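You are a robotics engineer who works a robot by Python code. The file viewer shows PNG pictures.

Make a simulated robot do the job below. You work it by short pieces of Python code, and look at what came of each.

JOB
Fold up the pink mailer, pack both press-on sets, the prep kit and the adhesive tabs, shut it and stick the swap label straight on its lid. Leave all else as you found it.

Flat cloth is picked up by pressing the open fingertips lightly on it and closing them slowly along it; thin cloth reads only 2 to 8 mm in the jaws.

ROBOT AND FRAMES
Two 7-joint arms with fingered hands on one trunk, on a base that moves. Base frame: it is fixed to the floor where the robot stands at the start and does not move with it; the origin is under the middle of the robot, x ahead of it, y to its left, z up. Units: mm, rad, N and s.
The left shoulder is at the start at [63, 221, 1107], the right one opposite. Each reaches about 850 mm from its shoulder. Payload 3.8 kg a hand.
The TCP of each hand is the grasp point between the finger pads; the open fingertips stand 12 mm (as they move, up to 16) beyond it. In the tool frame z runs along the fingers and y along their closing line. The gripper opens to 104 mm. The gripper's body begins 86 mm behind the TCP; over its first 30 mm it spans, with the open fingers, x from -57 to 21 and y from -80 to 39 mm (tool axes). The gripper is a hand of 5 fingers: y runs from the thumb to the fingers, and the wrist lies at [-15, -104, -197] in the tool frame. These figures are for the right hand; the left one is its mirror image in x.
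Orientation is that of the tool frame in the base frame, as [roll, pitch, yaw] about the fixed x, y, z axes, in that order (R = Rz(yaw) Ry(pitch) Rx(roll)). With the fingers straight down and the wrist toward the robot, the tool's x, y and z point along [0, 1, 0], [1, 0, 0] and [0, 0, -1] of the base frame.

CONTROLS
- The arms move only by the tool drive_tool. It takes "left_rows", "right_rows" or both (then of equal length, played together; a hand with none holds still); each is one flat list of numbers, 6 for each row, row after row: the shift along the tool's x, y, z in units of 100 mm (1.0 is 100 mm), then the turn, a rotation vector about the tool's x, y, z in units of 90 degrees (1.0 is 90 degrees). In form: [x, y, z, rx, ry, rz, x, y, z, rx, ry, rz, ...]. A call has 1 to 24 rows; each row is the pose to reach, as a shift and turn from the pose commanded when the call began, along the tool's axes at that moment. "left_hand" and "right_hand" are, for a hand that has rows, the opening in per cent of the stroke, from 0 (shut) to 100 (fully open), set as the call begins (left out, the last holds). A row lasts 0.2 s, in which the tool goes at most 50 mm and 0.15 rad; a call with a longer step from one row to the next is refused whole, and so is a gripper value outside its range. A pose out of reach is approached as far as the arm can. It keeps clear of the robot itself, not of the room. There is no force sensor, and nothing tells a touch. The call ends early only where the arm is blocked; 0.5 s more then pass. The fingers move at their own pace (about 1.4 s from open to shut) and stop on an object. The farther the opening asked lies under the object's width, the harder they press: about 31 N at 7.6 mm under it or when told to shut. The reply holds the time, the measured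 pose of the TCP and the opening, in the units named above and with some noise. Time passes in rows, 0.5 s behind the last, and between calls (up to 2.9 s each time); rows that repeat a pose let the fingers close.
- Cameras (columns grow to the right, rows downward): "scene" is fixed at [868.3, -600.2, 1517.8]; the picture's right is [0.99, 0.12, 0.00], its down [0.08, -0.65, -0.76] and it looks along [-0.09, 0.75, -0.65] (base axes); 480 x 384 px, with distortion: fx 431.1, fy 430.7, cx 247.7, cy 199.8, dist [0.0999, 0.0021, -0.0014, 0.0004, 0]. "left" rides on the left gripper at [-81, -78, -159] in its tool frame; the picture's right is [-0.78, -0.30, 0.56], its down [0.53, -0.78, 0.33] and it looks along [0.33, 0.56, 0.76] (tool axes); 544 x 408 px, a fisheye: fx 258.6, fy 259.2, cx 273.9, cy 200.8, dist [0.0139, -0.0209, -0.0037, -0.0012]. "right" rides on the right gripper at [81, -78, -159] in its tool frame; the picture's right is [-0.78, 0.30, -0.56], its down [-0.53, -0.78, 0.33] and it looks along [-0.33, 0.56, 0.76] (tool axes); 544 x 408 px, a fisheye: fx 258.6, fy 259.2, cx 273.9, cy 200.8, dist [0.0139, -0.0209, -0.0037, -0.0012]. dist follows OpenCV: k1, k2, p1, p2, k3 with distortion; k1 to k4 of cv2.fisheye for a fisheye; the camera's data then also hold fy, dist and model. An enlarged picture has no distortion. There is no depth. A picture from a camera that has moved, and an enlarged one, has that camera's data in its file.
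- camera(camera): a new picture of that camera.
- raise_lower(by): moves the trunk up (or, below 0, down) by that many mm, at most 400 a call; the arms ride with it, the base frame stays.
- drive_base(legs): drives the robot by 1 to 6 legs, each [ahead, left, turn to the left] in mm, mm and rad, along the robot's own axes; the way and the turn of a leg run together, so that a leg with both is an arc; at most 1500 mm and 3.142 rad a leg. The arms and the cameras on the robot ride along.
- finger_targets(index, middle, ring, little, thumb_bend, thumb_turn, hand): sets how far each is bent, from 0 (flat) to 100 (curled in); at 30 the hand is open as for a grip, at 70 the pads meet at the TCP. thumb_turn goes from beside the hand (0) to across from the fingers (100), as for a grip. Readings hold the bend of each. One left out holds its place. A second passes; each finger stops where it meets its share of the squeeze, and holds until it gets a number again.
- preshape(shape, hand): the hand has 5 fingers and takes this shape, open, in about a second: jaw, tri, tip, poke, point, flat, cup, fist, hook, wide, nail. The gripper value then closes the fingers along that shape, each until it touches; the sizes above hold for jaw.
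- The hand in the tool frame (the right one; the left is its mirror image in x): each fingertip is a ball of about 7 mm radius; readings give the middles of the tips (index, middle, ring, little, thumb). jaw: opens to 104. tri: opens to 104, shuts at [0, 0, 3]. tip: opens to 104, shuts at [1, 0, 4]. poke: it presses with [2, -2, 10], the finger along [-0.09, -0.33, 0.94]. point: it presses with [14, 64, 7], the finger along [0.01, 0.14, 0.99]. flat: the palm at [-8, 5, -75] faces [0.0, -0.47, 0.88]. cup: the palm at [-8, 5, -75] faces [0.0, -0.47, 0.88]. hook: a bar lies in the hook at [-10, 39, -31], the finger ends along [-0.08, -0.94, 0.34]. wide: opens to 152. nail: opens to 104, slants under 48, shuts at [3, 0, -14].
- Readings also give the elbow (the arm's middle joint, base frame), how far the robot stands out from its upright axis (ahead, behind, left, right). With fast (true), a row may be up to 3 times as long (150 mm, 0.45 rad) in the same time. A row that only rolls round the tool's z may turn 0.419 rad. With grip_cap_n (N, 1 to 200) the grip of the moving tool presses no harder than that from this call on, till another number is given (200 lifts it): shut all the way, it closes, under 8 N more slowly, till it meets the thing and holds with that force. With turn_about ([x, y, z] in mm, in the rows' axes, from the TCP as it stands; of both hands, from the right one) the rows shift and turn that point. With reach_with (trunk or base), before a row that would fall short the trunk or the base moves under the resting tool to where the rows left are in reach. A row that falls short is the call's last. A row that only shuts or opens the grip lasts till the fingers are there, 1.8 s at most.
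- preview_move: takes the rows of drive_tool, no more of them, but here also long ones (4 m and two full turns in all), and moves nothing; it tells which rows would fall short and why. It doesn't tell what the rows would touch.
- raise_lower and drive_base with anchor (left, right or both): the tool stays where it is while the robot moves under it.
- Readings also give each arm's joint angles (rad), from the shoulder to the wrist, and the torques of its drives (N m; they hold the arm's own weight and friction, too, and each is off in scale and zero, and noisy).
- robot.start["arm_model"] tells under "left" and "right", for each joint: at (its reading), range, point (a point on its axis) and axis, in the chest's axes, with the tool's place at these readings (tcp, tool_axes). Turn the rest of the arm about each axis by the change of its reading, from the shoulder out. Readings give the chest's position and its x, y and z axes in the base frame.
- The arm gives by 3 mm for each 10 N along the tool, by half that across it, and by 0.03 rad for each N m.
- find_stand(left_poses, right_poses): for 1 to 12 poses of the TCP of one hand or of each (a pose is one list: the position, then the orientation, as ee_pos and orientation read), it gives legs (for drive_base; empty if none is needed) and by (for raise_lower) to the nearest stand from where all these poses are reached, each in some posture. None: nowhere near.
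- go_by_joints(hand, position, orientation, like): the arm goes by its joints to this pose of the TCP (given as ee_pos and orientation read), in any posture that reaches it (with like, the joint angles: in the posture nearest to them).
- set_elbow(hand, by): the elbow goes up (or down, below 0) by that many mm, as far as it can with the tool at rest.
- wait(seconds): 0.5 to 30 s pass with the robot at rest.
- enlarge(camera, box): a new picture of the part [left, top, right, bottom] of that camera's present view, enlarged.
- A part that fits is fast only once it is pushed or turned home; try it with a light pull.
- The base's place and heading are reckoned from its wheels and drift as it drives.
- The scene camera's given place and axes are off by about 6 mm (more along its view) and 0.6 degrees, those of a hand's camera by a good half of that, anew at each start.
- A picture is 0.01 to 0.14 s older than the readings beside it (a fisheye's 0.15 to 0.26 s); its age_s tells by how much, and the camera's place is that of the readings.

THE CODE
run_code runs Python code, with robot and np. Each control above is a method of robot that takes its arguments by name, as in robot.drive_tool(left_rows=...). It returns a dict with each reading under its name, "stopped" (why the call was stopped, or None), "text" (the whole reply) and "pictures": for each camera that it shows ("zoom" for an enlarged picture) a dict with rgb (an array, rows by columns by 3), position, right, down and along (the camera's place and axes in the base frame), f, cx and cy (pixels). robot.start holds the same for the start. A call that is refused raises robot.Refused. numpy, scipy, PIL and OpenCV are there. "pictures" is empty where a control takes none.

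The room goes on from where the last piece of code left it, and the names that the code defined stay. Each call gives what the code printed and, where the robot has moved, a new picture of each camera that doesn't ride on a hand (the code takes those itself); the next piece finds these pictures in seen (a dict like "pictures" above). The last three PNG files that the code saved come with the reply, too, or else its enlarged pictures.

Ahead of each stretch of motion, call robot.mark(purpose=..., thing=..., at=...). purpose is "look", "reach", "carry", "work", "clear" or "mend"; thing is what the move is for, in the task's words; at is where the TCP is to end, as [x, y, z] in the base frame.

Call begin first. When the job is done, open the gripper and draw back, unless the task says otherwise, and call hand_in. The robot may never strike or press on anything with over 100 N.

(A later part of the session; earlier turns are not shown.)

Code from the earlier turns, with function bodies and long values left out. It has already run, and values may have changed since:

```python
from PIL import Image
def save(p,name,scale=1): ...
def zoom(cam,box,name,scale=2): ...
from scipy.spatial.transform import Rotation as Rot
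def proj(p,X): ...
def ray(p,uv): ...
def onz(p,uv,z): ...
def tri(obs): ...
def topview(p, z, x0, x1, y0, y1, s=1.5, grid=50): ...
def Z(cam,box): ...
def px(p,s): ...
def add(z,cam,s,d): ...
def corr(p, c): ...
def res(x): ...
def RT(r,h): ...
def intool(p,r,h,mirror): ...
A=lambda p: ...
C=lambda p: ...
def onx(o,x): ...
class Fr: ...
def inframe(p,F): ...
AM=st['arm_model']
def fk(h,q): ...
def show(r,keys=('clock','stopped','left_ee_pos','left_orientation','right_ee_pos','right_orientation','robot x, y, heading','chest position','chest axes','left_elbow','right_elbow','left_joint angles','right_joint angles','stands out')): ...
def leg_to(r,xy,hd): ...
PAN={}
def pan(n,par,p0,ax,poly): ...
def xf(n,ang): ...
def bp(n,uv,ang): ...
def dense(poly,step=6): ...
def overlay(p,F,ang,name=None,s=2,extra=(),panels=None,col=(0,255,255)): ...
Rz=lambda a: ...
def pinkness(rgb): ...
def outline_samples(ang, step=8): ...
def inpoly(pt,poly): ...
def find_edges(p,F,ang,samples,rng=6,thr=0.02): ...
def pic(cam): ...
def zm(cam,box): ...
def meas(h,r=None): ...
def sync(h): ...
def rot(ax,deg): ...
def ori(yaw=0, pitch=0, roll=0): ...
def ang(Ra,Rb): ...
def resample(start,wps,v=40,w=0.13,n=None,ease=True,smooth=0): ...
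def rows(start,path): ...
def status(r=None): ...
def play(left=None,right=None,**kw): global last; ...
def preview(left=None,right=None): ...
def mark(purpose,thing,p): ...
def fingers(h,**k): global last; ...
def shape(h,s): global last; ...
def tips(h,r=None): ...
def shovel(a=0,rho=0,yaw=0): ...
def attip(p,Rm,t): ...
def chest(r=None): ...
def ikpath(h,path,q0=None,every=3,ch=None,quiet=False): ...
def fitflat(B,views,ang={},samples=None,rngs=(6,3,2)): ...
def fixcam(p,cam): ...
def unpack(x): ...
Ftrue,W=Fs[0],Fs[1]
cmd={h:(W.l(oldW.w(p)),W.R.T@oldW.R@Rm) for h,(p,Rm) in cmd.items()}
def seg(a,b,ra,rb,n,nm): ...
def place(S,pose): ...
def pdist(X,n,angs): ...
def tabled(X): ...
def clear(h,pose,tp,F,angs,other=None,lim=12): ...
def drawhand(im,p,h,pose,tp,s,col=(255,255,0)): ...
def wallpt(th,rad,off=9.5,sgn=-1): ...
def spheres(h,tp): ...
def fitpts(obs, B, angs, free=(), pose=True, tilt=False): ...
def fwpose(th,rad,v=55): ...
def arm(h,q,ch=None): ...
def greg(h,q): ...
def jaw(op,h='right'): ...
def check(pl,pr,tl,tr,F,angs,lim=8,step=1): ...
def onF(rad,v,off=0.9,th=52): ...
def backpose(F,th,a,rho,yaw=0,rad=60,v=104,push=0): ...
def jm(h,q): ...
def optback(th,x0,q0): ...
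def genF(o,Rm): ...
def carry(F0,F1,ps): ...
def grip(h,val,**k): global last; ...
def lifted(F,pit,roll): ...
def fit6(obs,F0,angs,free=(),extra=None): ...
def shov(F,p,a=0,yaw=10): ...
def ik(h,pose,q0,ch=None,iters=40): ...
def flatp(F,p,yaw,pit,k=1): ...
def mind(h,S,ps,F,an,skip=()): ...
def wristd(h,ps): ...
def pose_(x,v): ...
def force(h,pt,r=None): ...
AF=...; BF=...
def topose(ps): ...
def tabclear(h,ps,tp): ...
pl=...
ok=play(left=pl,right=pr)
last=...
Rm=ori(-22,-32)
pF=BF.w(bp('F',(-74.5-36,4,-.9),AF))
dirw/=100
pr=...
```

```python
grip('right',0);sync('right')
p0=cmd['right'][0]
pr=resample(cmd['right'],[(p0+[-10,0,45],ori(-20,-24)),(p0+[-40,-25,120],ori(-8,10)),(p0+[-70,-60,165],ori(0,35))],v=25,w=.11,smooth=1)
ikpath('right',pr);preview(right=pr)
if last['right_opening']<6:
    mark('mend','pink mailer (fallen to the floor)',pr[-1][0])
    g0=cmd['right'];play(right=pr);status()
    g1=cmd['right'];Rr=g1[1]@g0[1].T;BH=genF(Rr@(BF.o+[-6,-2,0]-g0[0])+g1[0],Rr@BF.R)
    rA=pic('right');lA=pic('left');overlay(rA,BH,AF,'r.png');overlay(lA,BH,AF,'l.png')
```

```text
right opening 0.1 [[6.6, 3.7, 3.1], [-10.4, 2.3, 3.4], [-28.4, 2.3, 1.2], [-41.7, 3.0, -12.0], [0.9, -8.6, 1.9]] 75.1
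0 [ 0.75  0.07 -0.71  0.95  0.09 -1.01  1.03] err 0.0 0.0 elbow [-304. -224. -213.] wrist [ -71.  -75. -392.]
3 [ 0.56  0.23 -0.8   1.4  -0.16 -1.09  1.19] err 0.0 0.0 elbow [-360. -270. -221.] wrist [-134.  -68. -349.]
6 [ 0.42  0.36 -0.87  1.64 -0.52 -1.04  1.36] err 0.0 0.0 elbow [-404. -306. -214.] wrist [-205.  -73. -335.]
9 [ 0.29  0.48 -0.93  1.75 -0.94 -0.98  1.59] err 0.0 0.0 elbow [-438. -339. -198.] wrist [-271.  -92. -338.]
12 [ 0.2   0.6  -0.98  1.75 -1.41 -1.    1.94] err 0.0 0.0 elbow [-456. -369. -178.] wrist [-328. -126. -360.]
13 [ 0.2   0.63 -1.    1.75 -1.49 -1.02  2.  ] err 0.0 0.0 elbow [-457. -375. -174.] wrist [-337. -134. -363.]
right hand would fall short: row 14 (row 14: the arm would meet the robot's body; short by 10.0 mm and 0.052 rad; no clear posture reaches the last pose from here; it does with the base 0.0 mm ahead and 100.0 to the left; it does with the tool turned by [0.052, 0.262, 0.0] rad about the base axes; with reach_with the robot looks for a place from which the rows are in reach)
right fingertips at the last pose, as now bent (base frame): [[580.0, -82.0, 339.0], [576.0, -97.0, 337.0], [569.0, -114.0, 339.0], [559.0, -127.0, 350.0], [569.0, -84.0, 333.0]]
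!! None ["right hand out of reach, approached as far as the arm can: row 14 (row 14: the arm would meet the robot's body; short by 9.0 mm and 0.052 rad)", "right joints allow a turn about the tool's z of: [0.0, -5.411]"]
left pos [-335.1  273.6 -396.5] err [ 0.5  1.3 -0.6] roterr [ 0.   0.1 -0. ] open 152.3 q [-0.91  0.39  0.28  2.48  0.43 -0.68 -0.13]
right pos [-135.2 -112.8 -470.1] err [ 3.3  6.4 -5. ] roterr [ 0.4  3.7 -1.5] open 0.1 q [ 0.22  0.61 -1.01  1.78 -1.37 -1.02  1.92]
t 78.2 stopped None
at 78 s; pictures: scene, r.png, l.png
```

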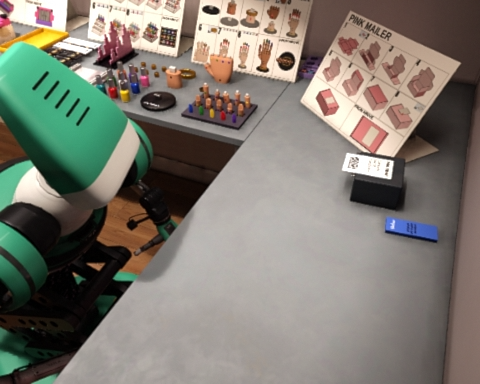

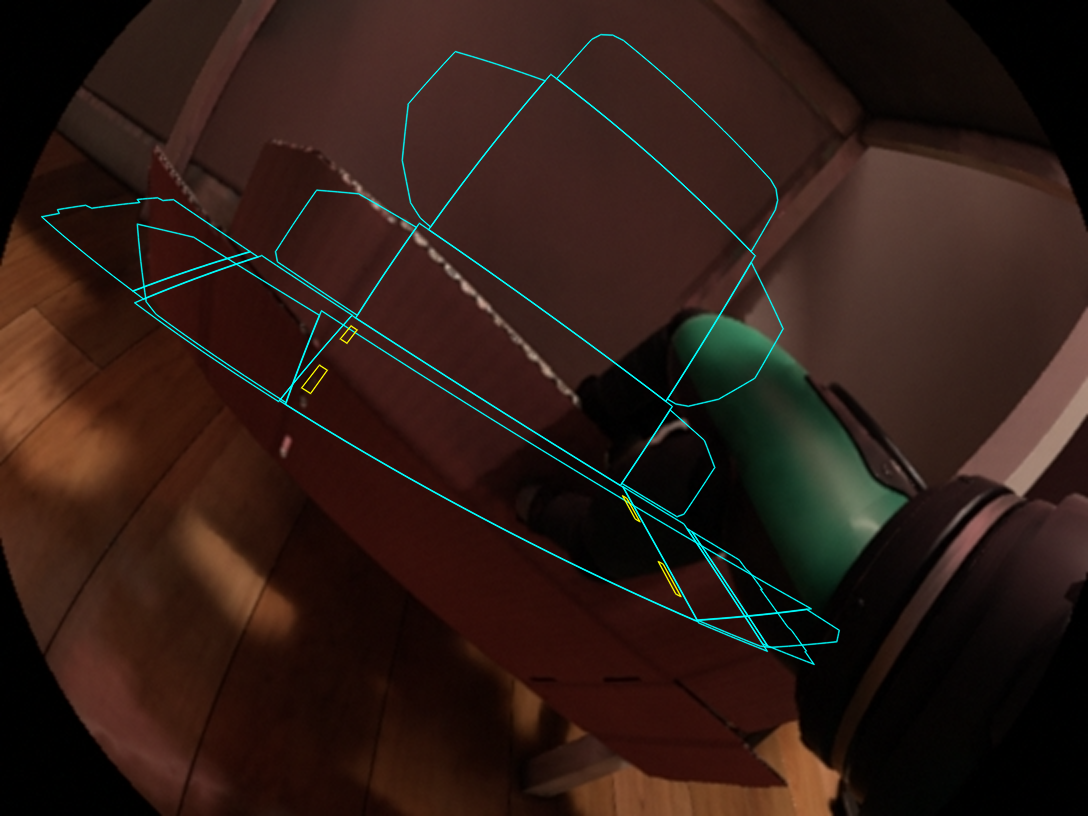

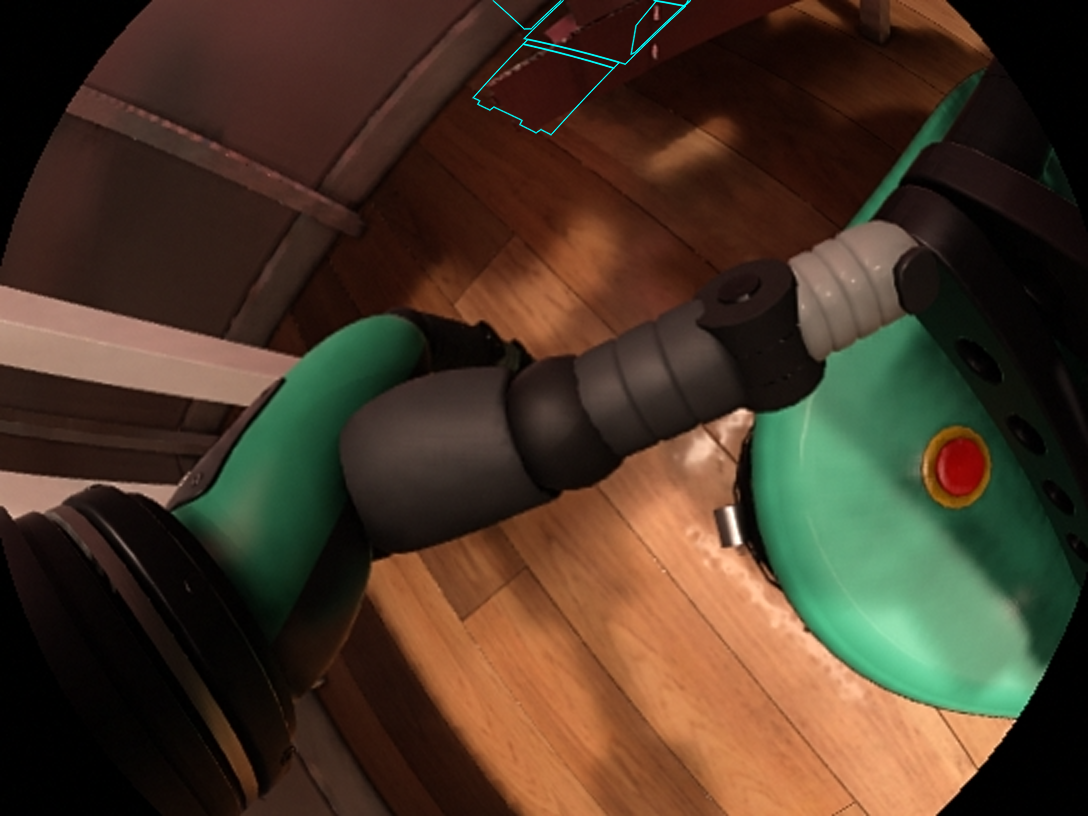

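```python
sync('right')
ob=[(rA,'base',(39.2,-112.3),px((543,679),2)),(rA,'base',(-39.2,-112.3),px((621,679),2)),(rA,'eFL',(-129.2,185.5),px((273,140),2)),(rA,'eFL',(-142.3,160.1),px((315,149),2)),(rA,'iL',(-68.4,270),px((156,147),2)),(rA,'iR',(-68.4,-270),px((787,786),2)),(rA,'iR',(68.4,-270),px((650,777),2)),(rA,'base',(39.2,112.3),px((286,446),2)),(rA,'base',(-75.5,-116),px((677,680),2)),(lA,'base',(39.2,112.3),px((655,51),2)),(lA,'iL',(-68.4,270),px((488,82),2))]
BH,AH=fit6(ob,genF(BH.o+[-20,0,-50],rot('z',-15)@rot('y',50)),{'F':49,'B':76},['F'])
overlay(rA,BH,AH,'r.png');print(BH.l(tips('right')).round(0))
for n,uv in (('F',(-74.5,0)),('base',(74.5,0)),('iL',(-68,270)),('iL',(68,270)),('iR',(-68,-270)),('iR',(68,-270)),('T',(358,95)),('T',(358,-95)),('dL',(263,171))): print(n,uv,(BH.w(bp(n,uv,AH))-cmd['right'][0]).round(0))
```

```text
pose [ -96.  -122.7 -571.8] [16.5 65.3 -1.9] {'F': 10.4, 'B': 76} res [4.6 2.6 1.6 2.  2.4 4.8 1.3 2.  3.2 5.7 3.8]
[[-106.   18.    8.]
 [-107.    1.    9.]
 [-108.  -16.   10.]
 [-122.  -30.   16.]
 [-106.   10.   -3.]]
F (-74.5, 0) [  8.  -9. -34.]
base (74.5, 0) [  70.  -11. -169.]
iL (-68, 270) [ 89. 247.  -8.]
iL (68, 270) [ 146.  246. -131.]
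iR (-68, -270) [ -68. -265.  -72.]
iR (68, -270) [ -11. -267. -196.]
T (358, 95) [ 363.   -8. -110.]
T (358, -95) [ 308. -188. -133.]
dL (263, 171) [ 297.   94. -117.]
at 78 s; pictures: r.png
```

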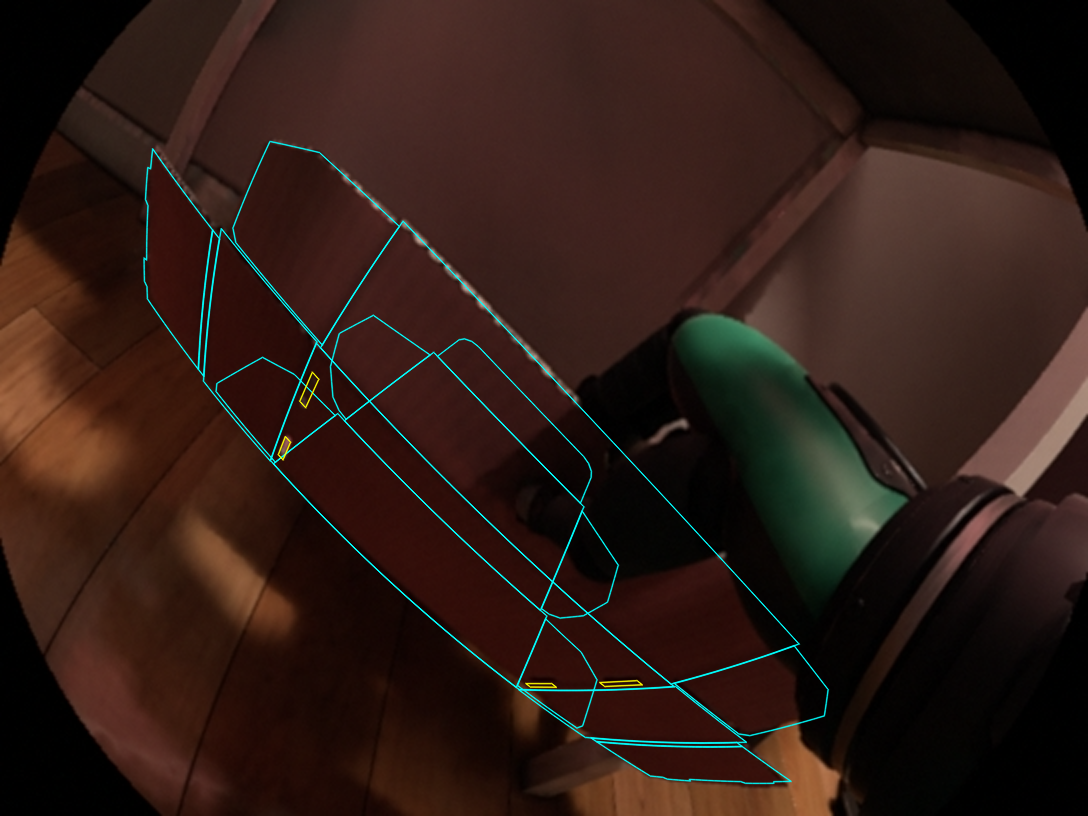

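```python
def okprev(left=None,right=None):
    N=max(len(left or []),len(right or []));a={}
    for h,p in (('left',left),('right',right)):
        if p:
            p=p+[p[-1]]*(N-len(p));idx=np.unique(np.linspace(0,N-1,min(24,N)).round().astype(int));a[h+'_rows']=rows(cmd[h],[p[i] for i in idx])
    t=robot.preview_move(**a)['text'];ok='every row is in reach' in t
    if not ok: print('PREVIEW:',t.split('\n')[0])
    return ok
p0=cmd['right'][0]
pr=resample(cmd['right'],[(p0+[25,75,15],ori(6,12))],v=22,w=.1)
if okprev(right=pr):
    mark('mend','pink mailer (back onto the table)',[-210,0,50])
    play(right=pr);status()
    rA=pic('right');lA=pic('left');save(rA,'r.png',1.5);save(lA,'l.png',1.5)
```

```text
left pos [-334.9  273.5 -396.6] err [ 0.6  1.3 -0.7] roterr [ 0.   0.1 -0. ] open 152.3 q [-0.91  0.39  0.27  2.48  0.43 -0.68 -0.13]
right pos [-111.8  -39.4 -454.8] err [-1.6 -1.6  0.3] roterr [-0.2 -0.4  0. ] open 0.1 q [ 0.37  0.5  -0.99  1.91 -0.7  -0.99  1.26]
t 79.7 stopped None
at 80 s; pictures: scene, r.png, l.png
```

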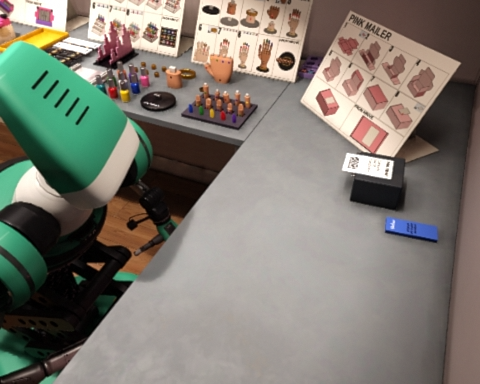

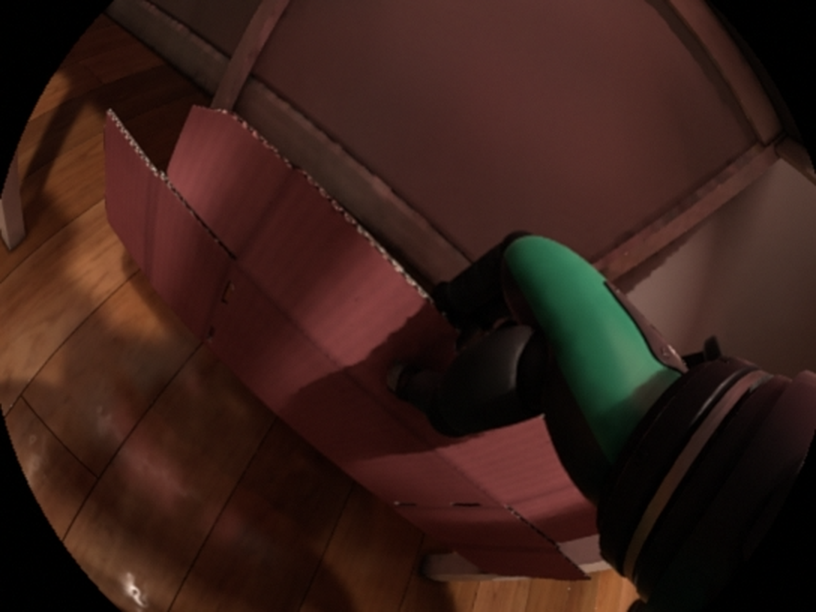

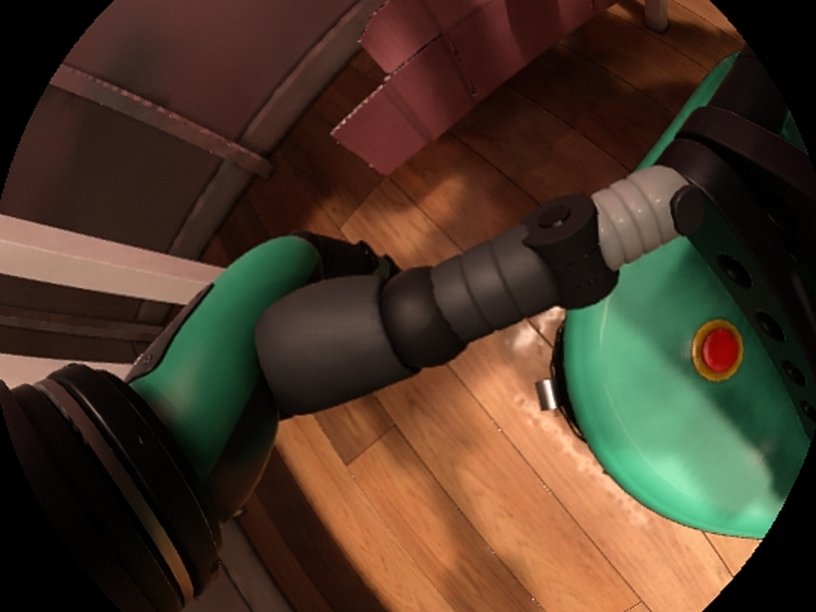

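```python
last=robot.drive_base(legs=[[-250,0,0]]);show(last,('stopped','robot x, y, heading','stands out'))
if not last['stopped']:
    last=robot.raise_lower(by=380);show(last,('stopped','chest position','chest axes','trunk travel left (down, up)'))
sync('left');sync('right');status();print(W.l(last['left_elbow']).round(0),W.l(last['right_elbow']).round(0))
rA=pic('right');lA=pic('left');save(rA,'r.png',2);save(lA,'l.png',2)
```

```text
stopped None
robot x, y, heading [-34.7, 170.6, -0.219]
stands out [468.0, 372.0, 408.0, 410.0]
stopped None
chest position [-60.1, 178.1, 1308.4]
chest axes [[0.9759, -0.2175, -0.0173], [0.2176, 0.976, 0.0], [0.0168, -0.0038, 0.9999]]
trunk travel left (down, up) [-380.0, 76.0]
left pos [-586.7  274.7  -17.1] err [0. 0. 0.] roterr [0. 0. 0.] open 152.3 q [-0.78  0.55  0.04  2.15  0.43 -0.92  0.  ]
right pos [-361.6  -38.2  -75. ] err [0. 0. 0.] roterr [0. 0. 0.] open 0.1 q [-0.03  0.09 -0.58  1.38 -0.62 -0.59  0.89]
t 87.1 stopped None
[-935.  369.  309.] [-761. -234.  214.]
at 87 s; pictures: scene, r.png, l.png
```

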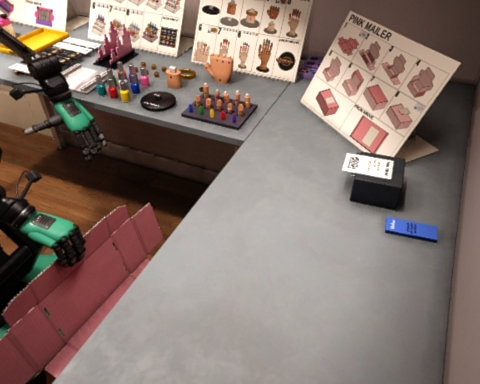

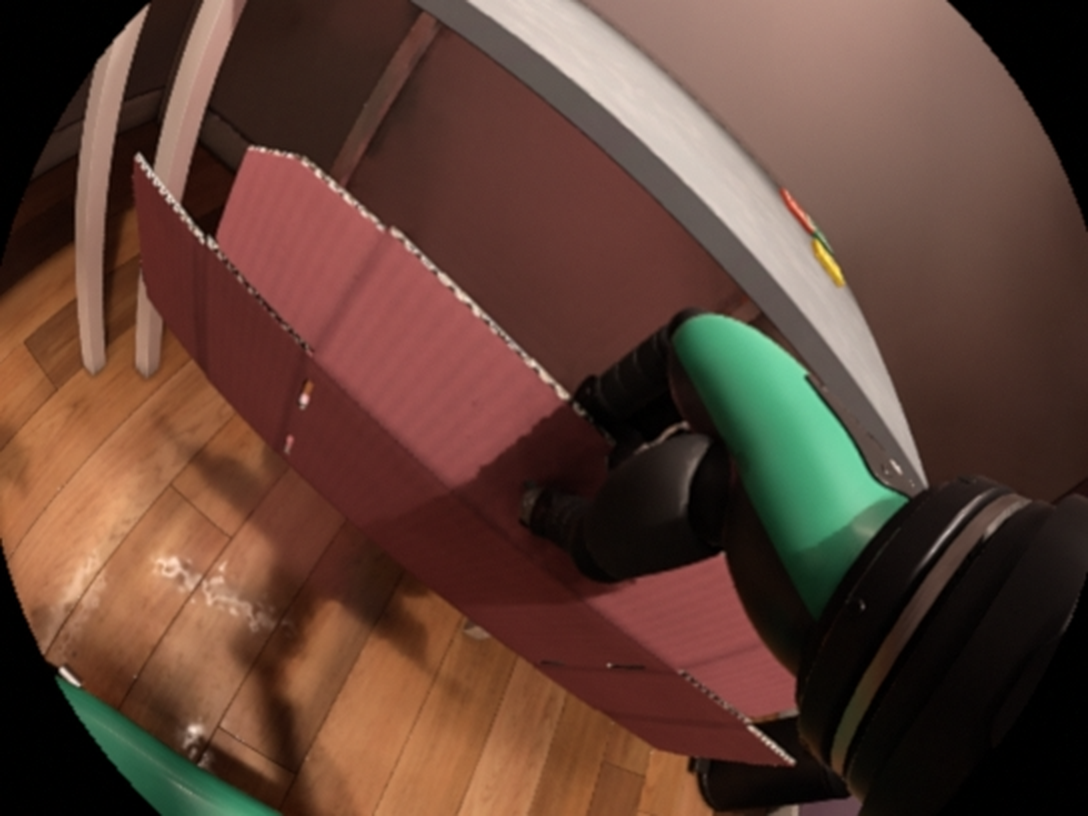

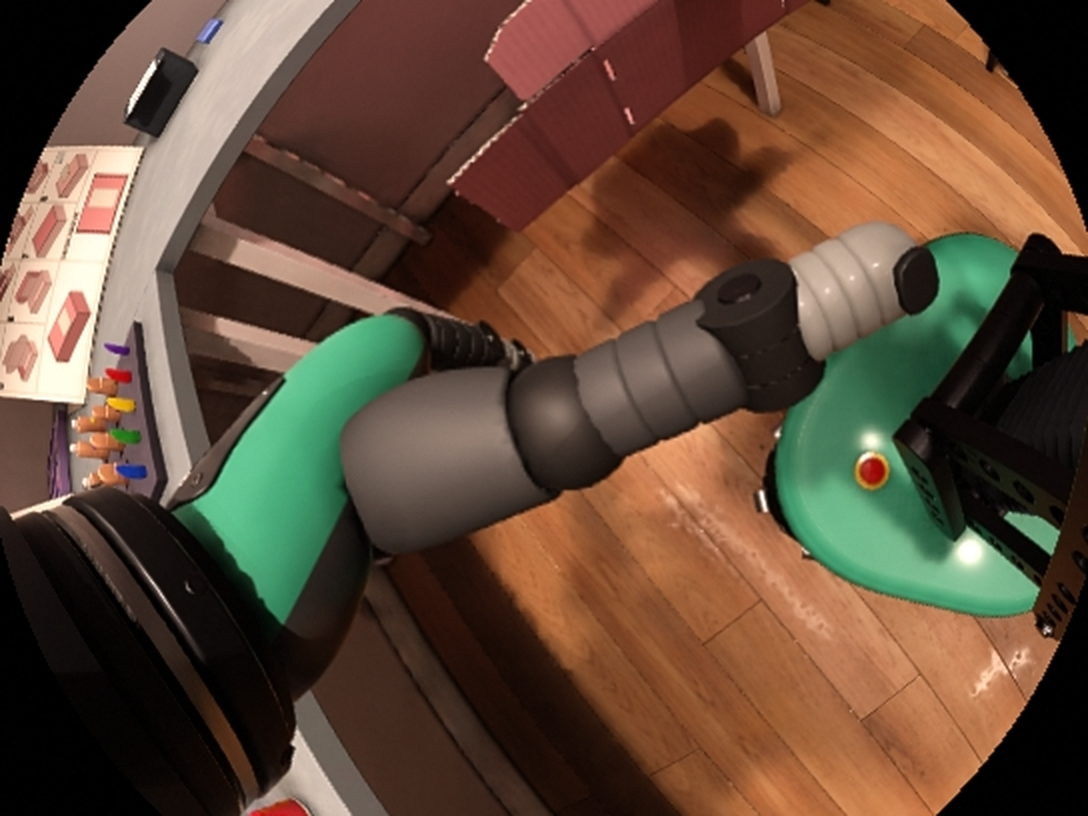

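```python
import inspect
sc=pic('scene');rA=pic('right');lA=pic('left')
save(sc,'sc.png',2.4)
overlay(rA,BH,AH,'r.png',2);overlay(lA,BH,AH,'l.png',2)
print(BH.o,Rot.from_matrix(BH.R).as_euler('xyz',degrees=True),AH)
show(last);status()
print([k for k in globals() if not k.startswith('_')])
```

```text
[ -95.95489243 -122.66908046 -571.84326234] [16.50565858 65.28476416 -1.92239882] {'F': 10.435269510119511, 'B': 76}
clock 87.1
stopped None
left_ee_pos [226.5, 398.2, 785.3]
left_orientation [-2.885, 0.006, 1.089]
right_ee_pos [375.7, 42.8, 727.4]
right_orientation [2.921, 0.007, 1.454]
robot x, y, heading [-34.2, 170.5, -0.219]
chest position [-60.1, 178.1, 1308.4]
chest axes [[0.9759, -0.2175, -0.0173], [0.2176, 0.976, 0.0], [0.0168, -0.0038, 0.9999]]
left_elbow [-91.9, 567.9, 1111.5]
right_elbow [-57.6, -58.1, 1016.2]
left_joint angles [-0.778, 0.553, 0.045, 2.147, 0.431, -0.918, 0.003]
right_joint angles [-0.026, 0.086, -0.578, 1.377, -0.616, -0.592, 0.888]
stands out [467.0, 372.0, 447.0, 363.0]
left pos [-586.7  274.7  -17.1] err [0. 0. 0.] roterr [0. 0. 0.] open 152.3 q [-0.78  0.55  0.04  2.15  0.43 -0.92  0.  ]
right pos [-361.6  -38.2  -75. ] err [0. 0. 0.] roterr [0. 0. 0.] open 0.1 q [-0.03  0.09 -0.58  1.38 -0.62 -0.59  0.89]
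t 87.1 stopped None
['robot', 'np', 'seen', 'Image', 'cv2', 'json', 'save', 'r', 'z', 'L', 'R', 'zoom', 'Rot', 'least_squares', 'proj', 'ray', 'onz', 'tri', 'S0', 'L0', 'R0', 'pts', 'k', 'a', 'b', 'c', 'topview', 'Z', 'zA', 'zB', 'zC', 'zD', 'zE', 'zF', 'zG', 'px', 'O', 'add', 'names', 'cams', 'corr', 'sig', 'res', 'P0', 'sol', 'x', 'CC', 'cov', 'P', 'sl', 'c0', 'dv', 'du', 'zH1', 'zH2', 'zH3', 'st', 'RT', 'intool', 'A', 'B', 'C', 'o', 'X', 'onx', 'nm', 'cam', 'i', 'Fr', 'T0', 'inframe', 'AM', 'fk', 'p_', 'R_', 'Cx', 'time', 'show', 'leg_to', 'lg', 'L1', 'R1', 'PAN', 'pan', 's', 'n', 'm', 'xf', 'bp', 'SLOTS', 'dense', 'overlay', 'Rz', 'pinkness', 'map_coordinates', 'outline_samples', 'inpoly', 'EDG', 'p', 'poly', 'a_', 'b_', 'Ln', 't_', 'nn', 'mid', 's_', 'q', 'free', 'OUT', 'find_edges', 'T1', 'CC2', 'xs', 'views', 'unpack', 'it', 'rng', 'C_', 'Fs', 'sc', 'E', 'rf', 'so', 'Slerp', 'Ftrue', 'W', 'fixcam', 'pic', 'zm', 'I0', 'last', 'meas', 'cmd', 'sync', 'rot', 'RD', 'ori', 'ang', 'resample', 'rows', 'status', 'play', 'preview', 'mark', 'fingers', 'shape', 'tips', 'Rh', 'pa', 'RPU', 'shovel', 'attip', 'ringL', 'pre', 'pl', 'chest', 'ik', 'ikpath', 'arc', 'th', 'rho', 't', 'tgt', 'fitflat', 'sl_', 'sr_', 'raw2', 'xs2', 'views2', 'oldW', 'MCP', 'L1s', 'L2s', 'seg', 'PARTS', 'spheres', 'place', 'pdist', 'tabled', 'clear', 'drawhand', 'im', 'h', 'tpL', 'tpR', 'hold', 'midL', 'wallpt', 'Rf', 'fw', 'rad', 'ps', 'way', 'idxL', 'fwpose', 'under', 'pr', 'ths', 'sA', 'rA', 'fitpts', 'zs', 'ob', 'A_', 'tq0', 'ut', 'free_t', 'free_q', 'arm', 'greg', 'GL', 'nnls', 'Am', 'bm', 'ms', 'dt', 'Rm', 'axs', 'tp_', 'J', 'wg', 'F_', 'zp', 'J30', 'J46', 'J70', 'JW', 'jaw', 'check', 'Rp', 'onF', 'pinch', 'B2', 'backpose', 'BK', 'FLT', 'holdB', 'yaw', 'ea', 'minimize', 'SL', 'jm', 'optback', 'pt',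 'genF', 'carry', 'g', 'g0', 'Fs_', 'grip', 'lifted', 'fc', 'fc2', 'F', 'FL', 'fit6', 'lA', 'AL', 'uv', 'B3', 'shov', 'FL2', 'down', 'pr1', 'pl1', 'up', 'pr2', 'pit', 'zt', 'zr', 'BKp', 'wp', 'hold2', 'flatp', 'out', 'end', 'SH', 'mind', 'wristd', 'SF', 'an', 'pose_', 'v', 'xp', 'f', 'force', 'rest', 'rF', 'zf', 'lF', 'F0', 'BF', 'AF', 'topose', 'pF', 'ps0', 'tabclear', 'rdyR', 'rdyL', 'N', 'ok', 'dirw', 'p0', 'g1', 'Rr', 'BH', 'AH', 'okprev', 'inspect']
at 87 s; pictures: sc.png, r.png, l.png
```

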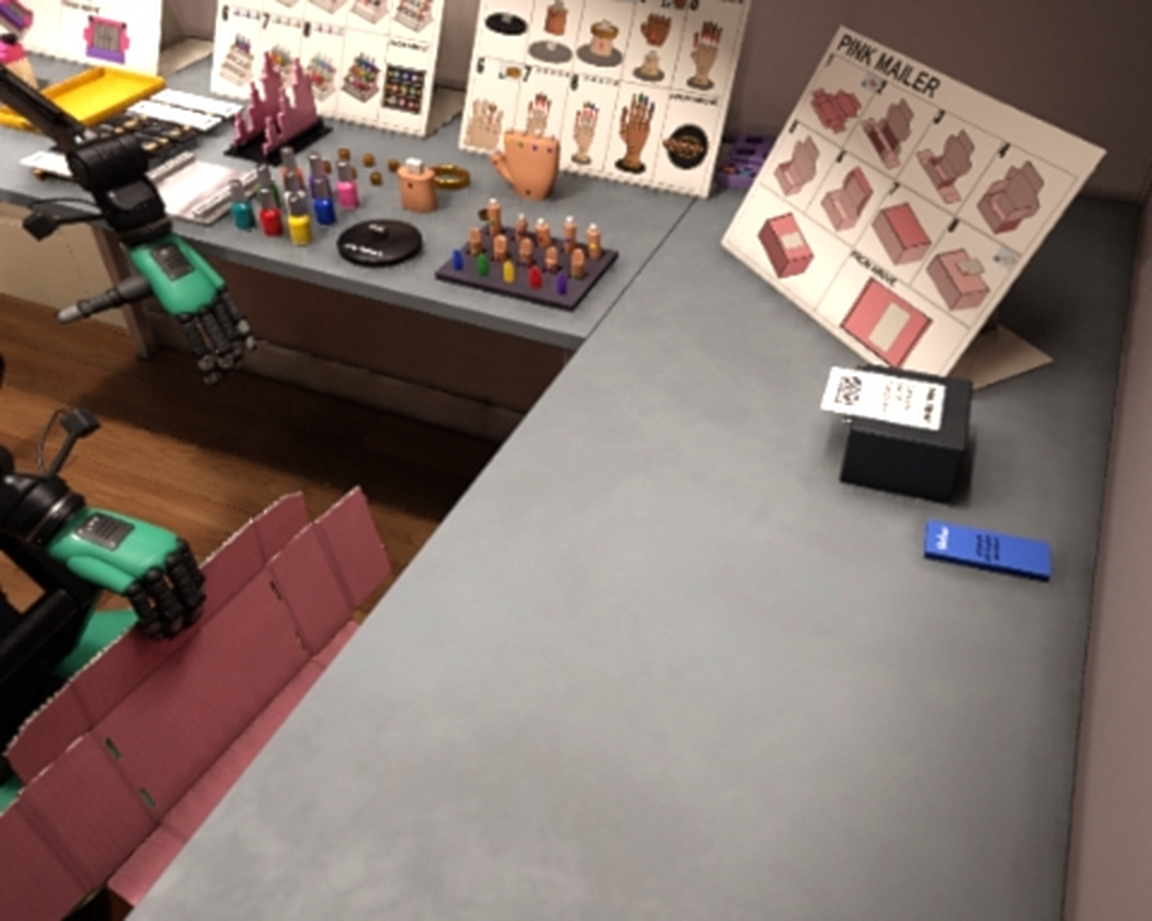

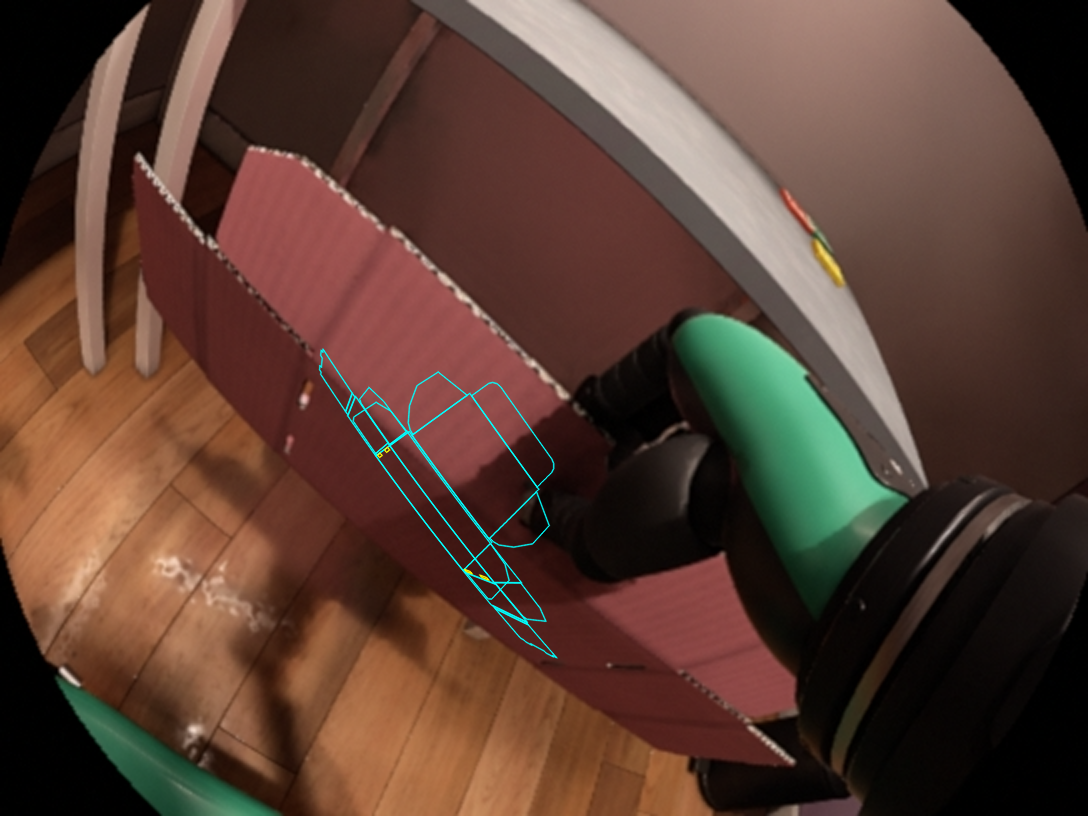

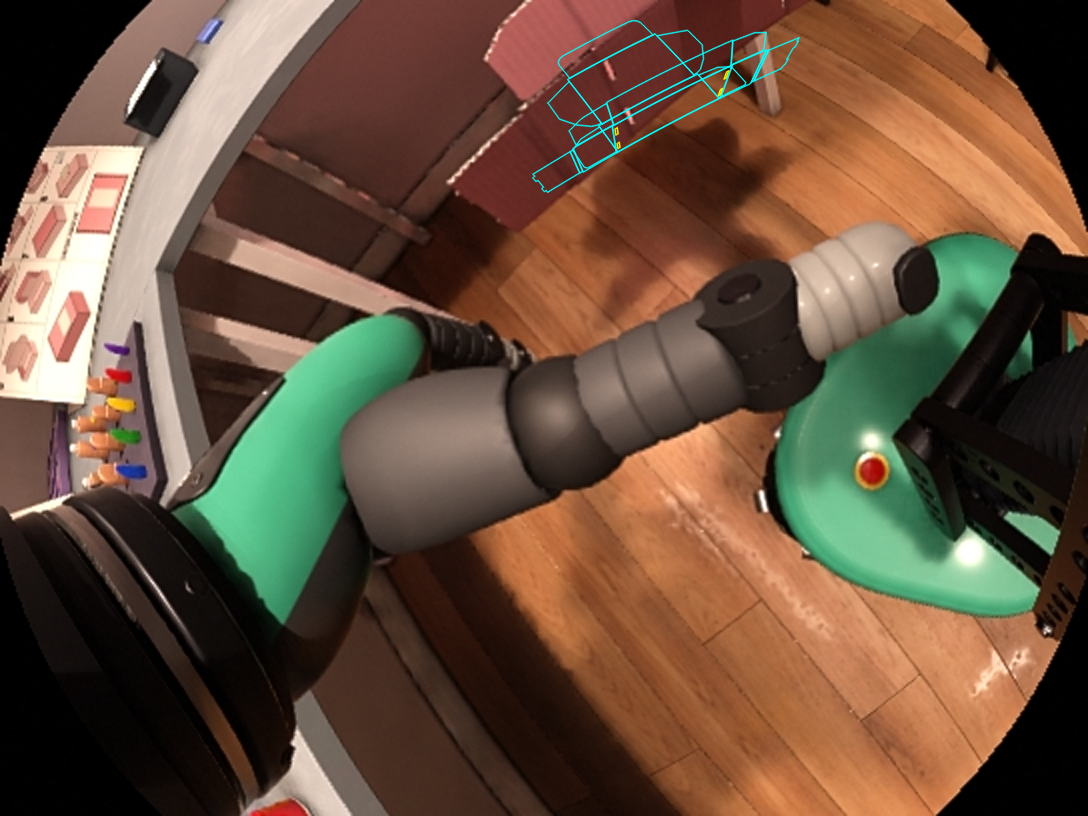

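```python
ob=[(sc,'iL',(-68.4,270),px((359,487),2.4)),(sc,'iL',(68.4,270),px((390,572),2.4)),(sc,'base',(-39.5,112),px((275,590),2.4)),(sc,'base',(39.5,112),px((299,640),2.4)),
(sc,'base',(-39.5,-112),px((112,748),2.4)),(sc,'base',(39.5,-112),px((148,797),2.4)),
(rA,'iL',(-68.4,270),px((138,156),2)),(rA,'iR',(-68.4,-270),px((794,763),2)),(rA,'base',(-39.5,112),px((306,393),2)),(rA,'base',(39.5,112),px((289,443),2)),
(rA,'eFL',(-129.2,185.5),px((250,148),2)),(rA,'eFL',(-142.3,160.1),px((303,160),2)),(rA,'F',(-147.5,115.7),px((395,230),2)),
(lA,'iL',(-68.4,270),px((450,183),2)),(lA,'iL',(68.4,270),px((518,230),2)),(lA,'base',(-39.5,112),px((609,70),2)),(lA,'base',(39.5,112),px((629,115),2)),(lA,'eFL',(-129.2,185.5),px((487,58),2))]
F0=genF([-330,-60,-170],BH.R)
BH,AH=fit6(ob,F0,{'F':15,'B':76},free=('F',))
overlay(sc,BH,AH,'sc.png',2.4);overlay(rA,BH,AH,'r.png',2);overlay(lA,BH,AH,'l.png',2)
def ext(F,an):
    X=np.vstack([F.w(bp(n,PAN[n]['poly'],an)) for n in PAN]);return X.min(0).round(),X.max(0).round()
print(ext(BH,AH))
p,Rm=meas('right');print('pinch in F flat', (BH.l(p)-xf('F',AH)[1])@xf('F',AH)[0]); print((BH.R@xf('F',AH)[0]).T@Rm)
print(tips('right').round())
print(BH.w(bp('T',[[358,84],[358,-84]],AH)).round(), BH.w([[74.5,118,0],[74.5,-118,0]]).round())
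```

```text
pose [-348.1  -49.7 -185.5] [ 4.7 79.1 -3. ] {'F': 14.4, 'B': 76} res [1.3 3.  1.6 1.5 1.6 3.1 2.4 1.6 0.7 0.6 1.1 0.4 1.4 1.  2.2 1.9 0.9 1.9]
(array([-397., -322., -275.]), array([-42., 222., -38.]))
pinch in F flat [-111.61228789   11.36429931   -3.09510505]
[[ 0.03674715 -0.27258683  0.96142918]
 [ 0.97039317  0.23955509  0.0308295 ]
 [-0.23871897  0.93183141  0.27331937]]
[[-356.  -33.  -78.]
 [-358.  -49.  -77.]
 [-359.  -66.  -75.]
 [-358.  -80.  -62.]
 [-368.  -38.  -79.]]
[[ -42.   -5. -273.]
 [ -65. -171. -275.]] [[-318.   66. -257.]
 [-350. -167. -261.]]
at 87 s; pictures: sc.png, r.png, l.png
```

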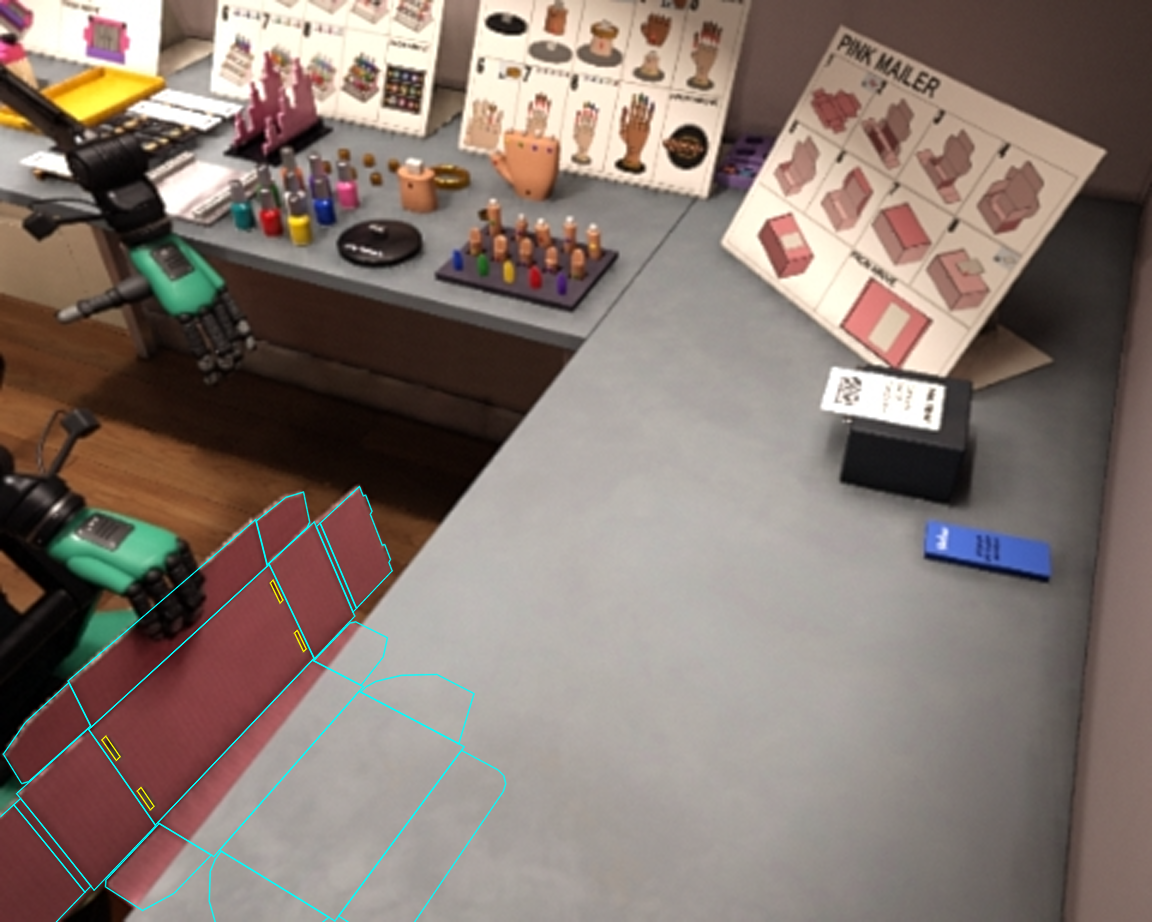

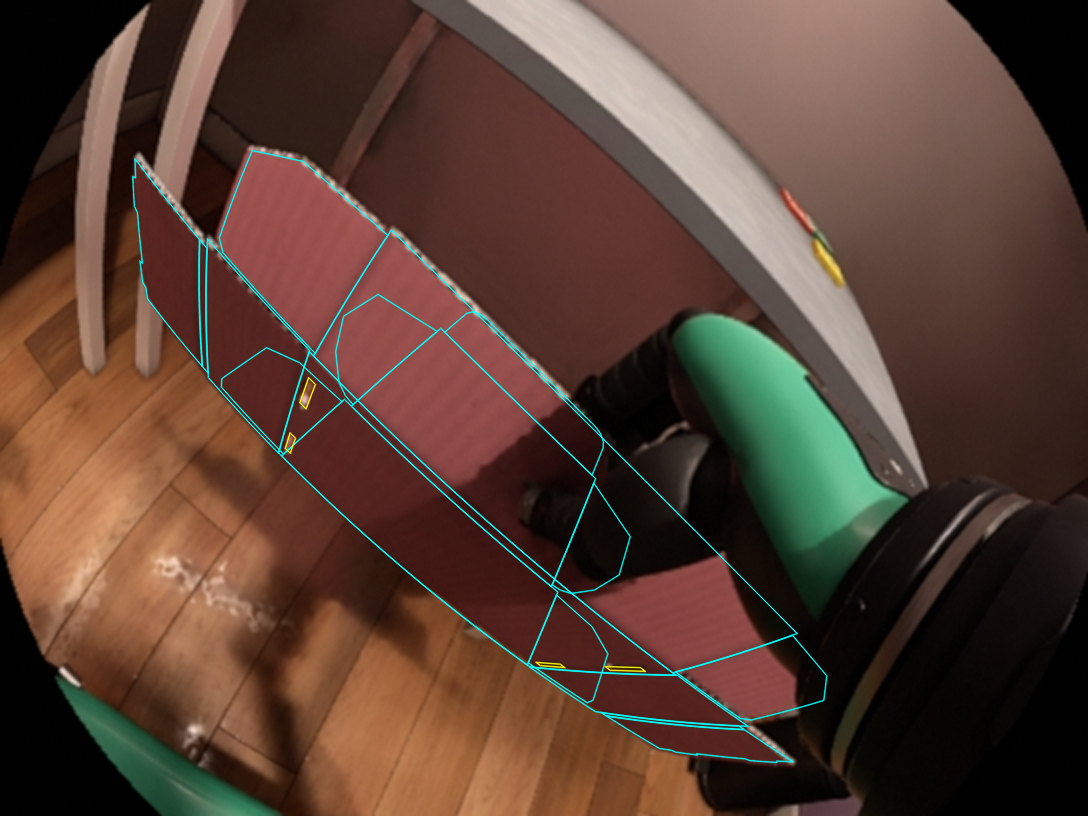

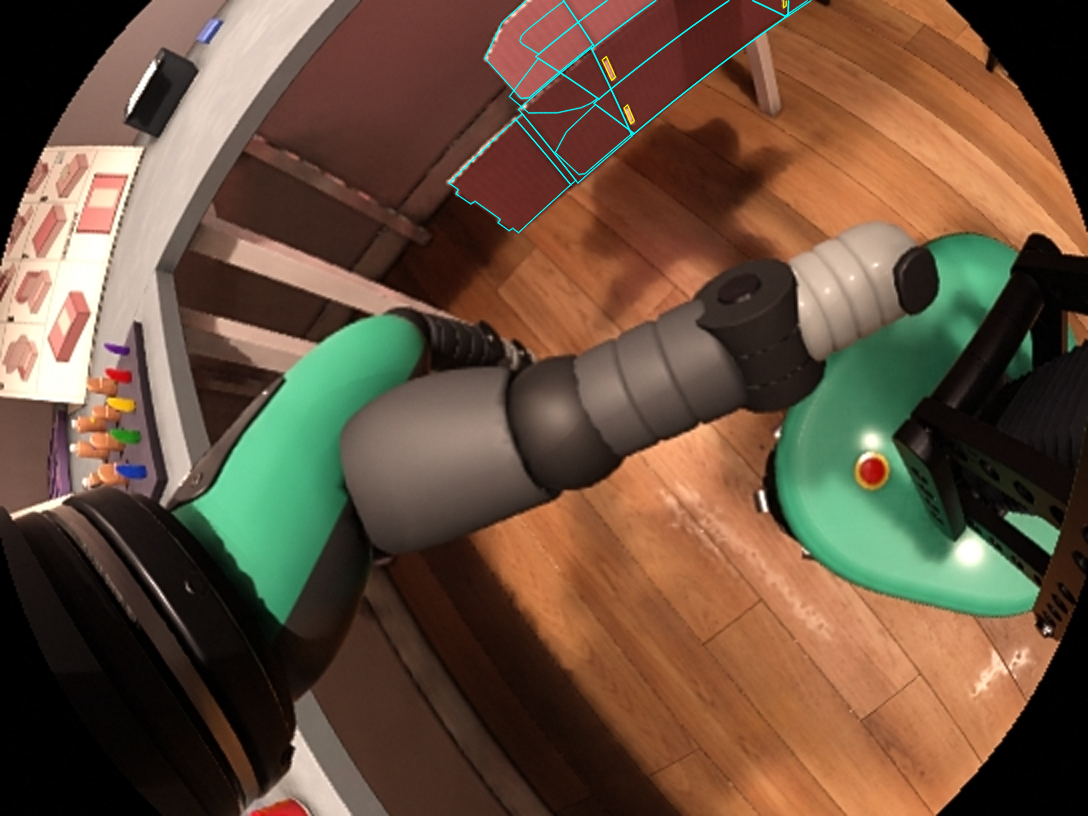

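```python
z1=zm('scene',[0,170,100,350]);z2=zm('left',[380,100,544,320]);save(z1,'a.png');save(z2,'b.png')
for q in [(905,432),(915,405),(945,535),(1035,245),(872,470)]:
    d=ray(lA,px(q,2));o=lA['position'];print(q,[ (o+d*((v-o[1])/d[1])).round() for v in (60,0,-60)])
for q in [(100,590),(110,610),(60,660)]:
    d=ray(sc,px(q,2.4));o=sc['position'];print(q,[ (o+d*((v-o[1])/d[1])).round() for v in (60,0,-60)])
```

```text
(905, 432) [array([-715.,   60., -568.]), array([-746.,    0., -865.]), array([ -777.,   -60., -1162.])]
(915, 405) [array([-690.,   60., -423.]), array([-710.,    0., -660.]), array([-730.,  -60., -898.])]
(945, 535) [array([-984.,   60., -992.]), array([-1125.,     0., -1462.]), array([-1266.,   -60., -1933.])]
(1035, 245) [array([-662.,   60.,  -47.]), array([-671.,    0., -130.]), array([-680.,  -60., -213.])]
(872, 470) [array([ -782.,    60., -1211.]), array([ -839.,     0., -1771.]), array([ -897.,   -60., -2332.])]
(100, 590) [array([-610.,   60., -246.]), array([-523.,    0., -151.]), array([-436.,  -60.,  -56.])]
(110, 610) [array([-608.,   60., -282.]), array([-522.,    0., -184.]), array([-435.,  -60.,  -85.])]
(60, 660) [array([-746.,   60., -440.]), array([-646.,    0., -326.]), array([-546.,  -60., -212.])]
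at 87 s; pictures: a.png, b.png
```

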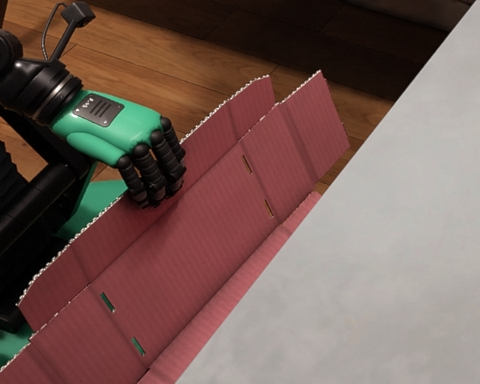

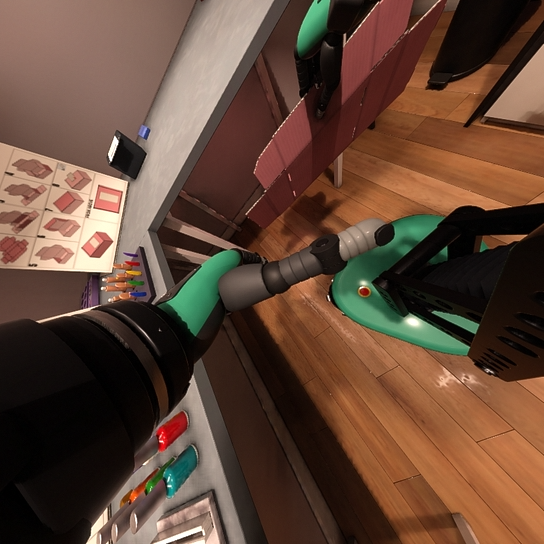

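```python
for q in [(432,82),(470,122),(543,128),(543,50),(478,75),(458,515),(475,543),(335,185)]:
    print(q,onz(z2,q,-802).round())
SH={'left':np.array([-775,217,505.]),'right':np.array([-775,-225,505.])}
for v in (-40,-120,-200):
  for pit in (0,12):
    wp=[(np.array([-470,v*.7,-30.]),ori(6,pit)),(np.array([-500,v,60.]),ori(8,pit)),(np.array([-500,v,235.]),ori(8,pit)),(np.array([-400,v,260.]),ori(10,15))]
    pr=resample(cmd['right'],wp,v=35,smooth=1)
    print(v,pit,round(min(wristd('right',p) for p in pr)),okprev(right=pr))
Image.fromarray(topview(lA,-802,-1600,-300,-900,700,0.6,100)).save('t.png')
```

```text
(432, 82) [ -139. -1065.  -802.]
(470, 122) [-464. -885. -802.]
(543, 128) [-706. -903. -802.]
(543, 50) [ -464. -1220.  -802.]
(478, 75) [ -319. -1109.  -802.]
(458, 515) [-1581.   560.  -802.]
(475, 543) [-1653.   580.  -802.]
(335, 185) [ -98. -349. -802.]
-40 0 253 True
PREVIEW: right hand would fall short: row 11, 12, 13 (row 11: the arm would meet the robot's body; short by 10.0 mm and 0.0 rad; another posture of the arm reaches the last pose; with reach_with the robot looks for a place from which the rows are in reach)
-40 12 236 False
PREVIEW: right hand would fall short: row 11, 12, 13, 14, 15, 16, 17 (row 11: joint 4 at its end (1 is at the shoulder); short by 17.0 mm and 0.0 rad; another posture of the arm reaches the last pose; with reach_with the robot looks for a place from which the rows are in reach)
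-120 0 213 False
PREVIEW: right hand would fall short: row 11, 12, 13, 14, 15, 16, 17 (row 11: joint 4 at its end (1 is at the shoulder); short by 27.0 mm and 0.0 rad; another posture of the arm reaches the last pose; with reach_with the robot looks for a place from which the rows are in reach)
-120 12 193 False
PREVIEW: right hand would fall short: row 12, 13, 14, 15, 16, 17, 18 (row 12: joint 4 at its end (1 is at the shoulder); short by 30.0 mm and 0.0 rad; the last pose is in reach with the trunk moved by 50.0 mm; with reach_with the robot looks for a place from which the rows are in reach)
-200 0 200 False
PREVIEW: right hand would fall short: row 11, 12, 13, 14, 15, 16, 17, 18 (row 11: joint 4 at its end (1 is at the shoulder); short by 4.0 mm and 0.0 rad; the last pose is in reach with the trunk moved by 50.0 mm; with reach_with the robot looks for a place from which the rows are in reach)
-200 12 181 False
at 87 s; pictures: scene, t.png
```

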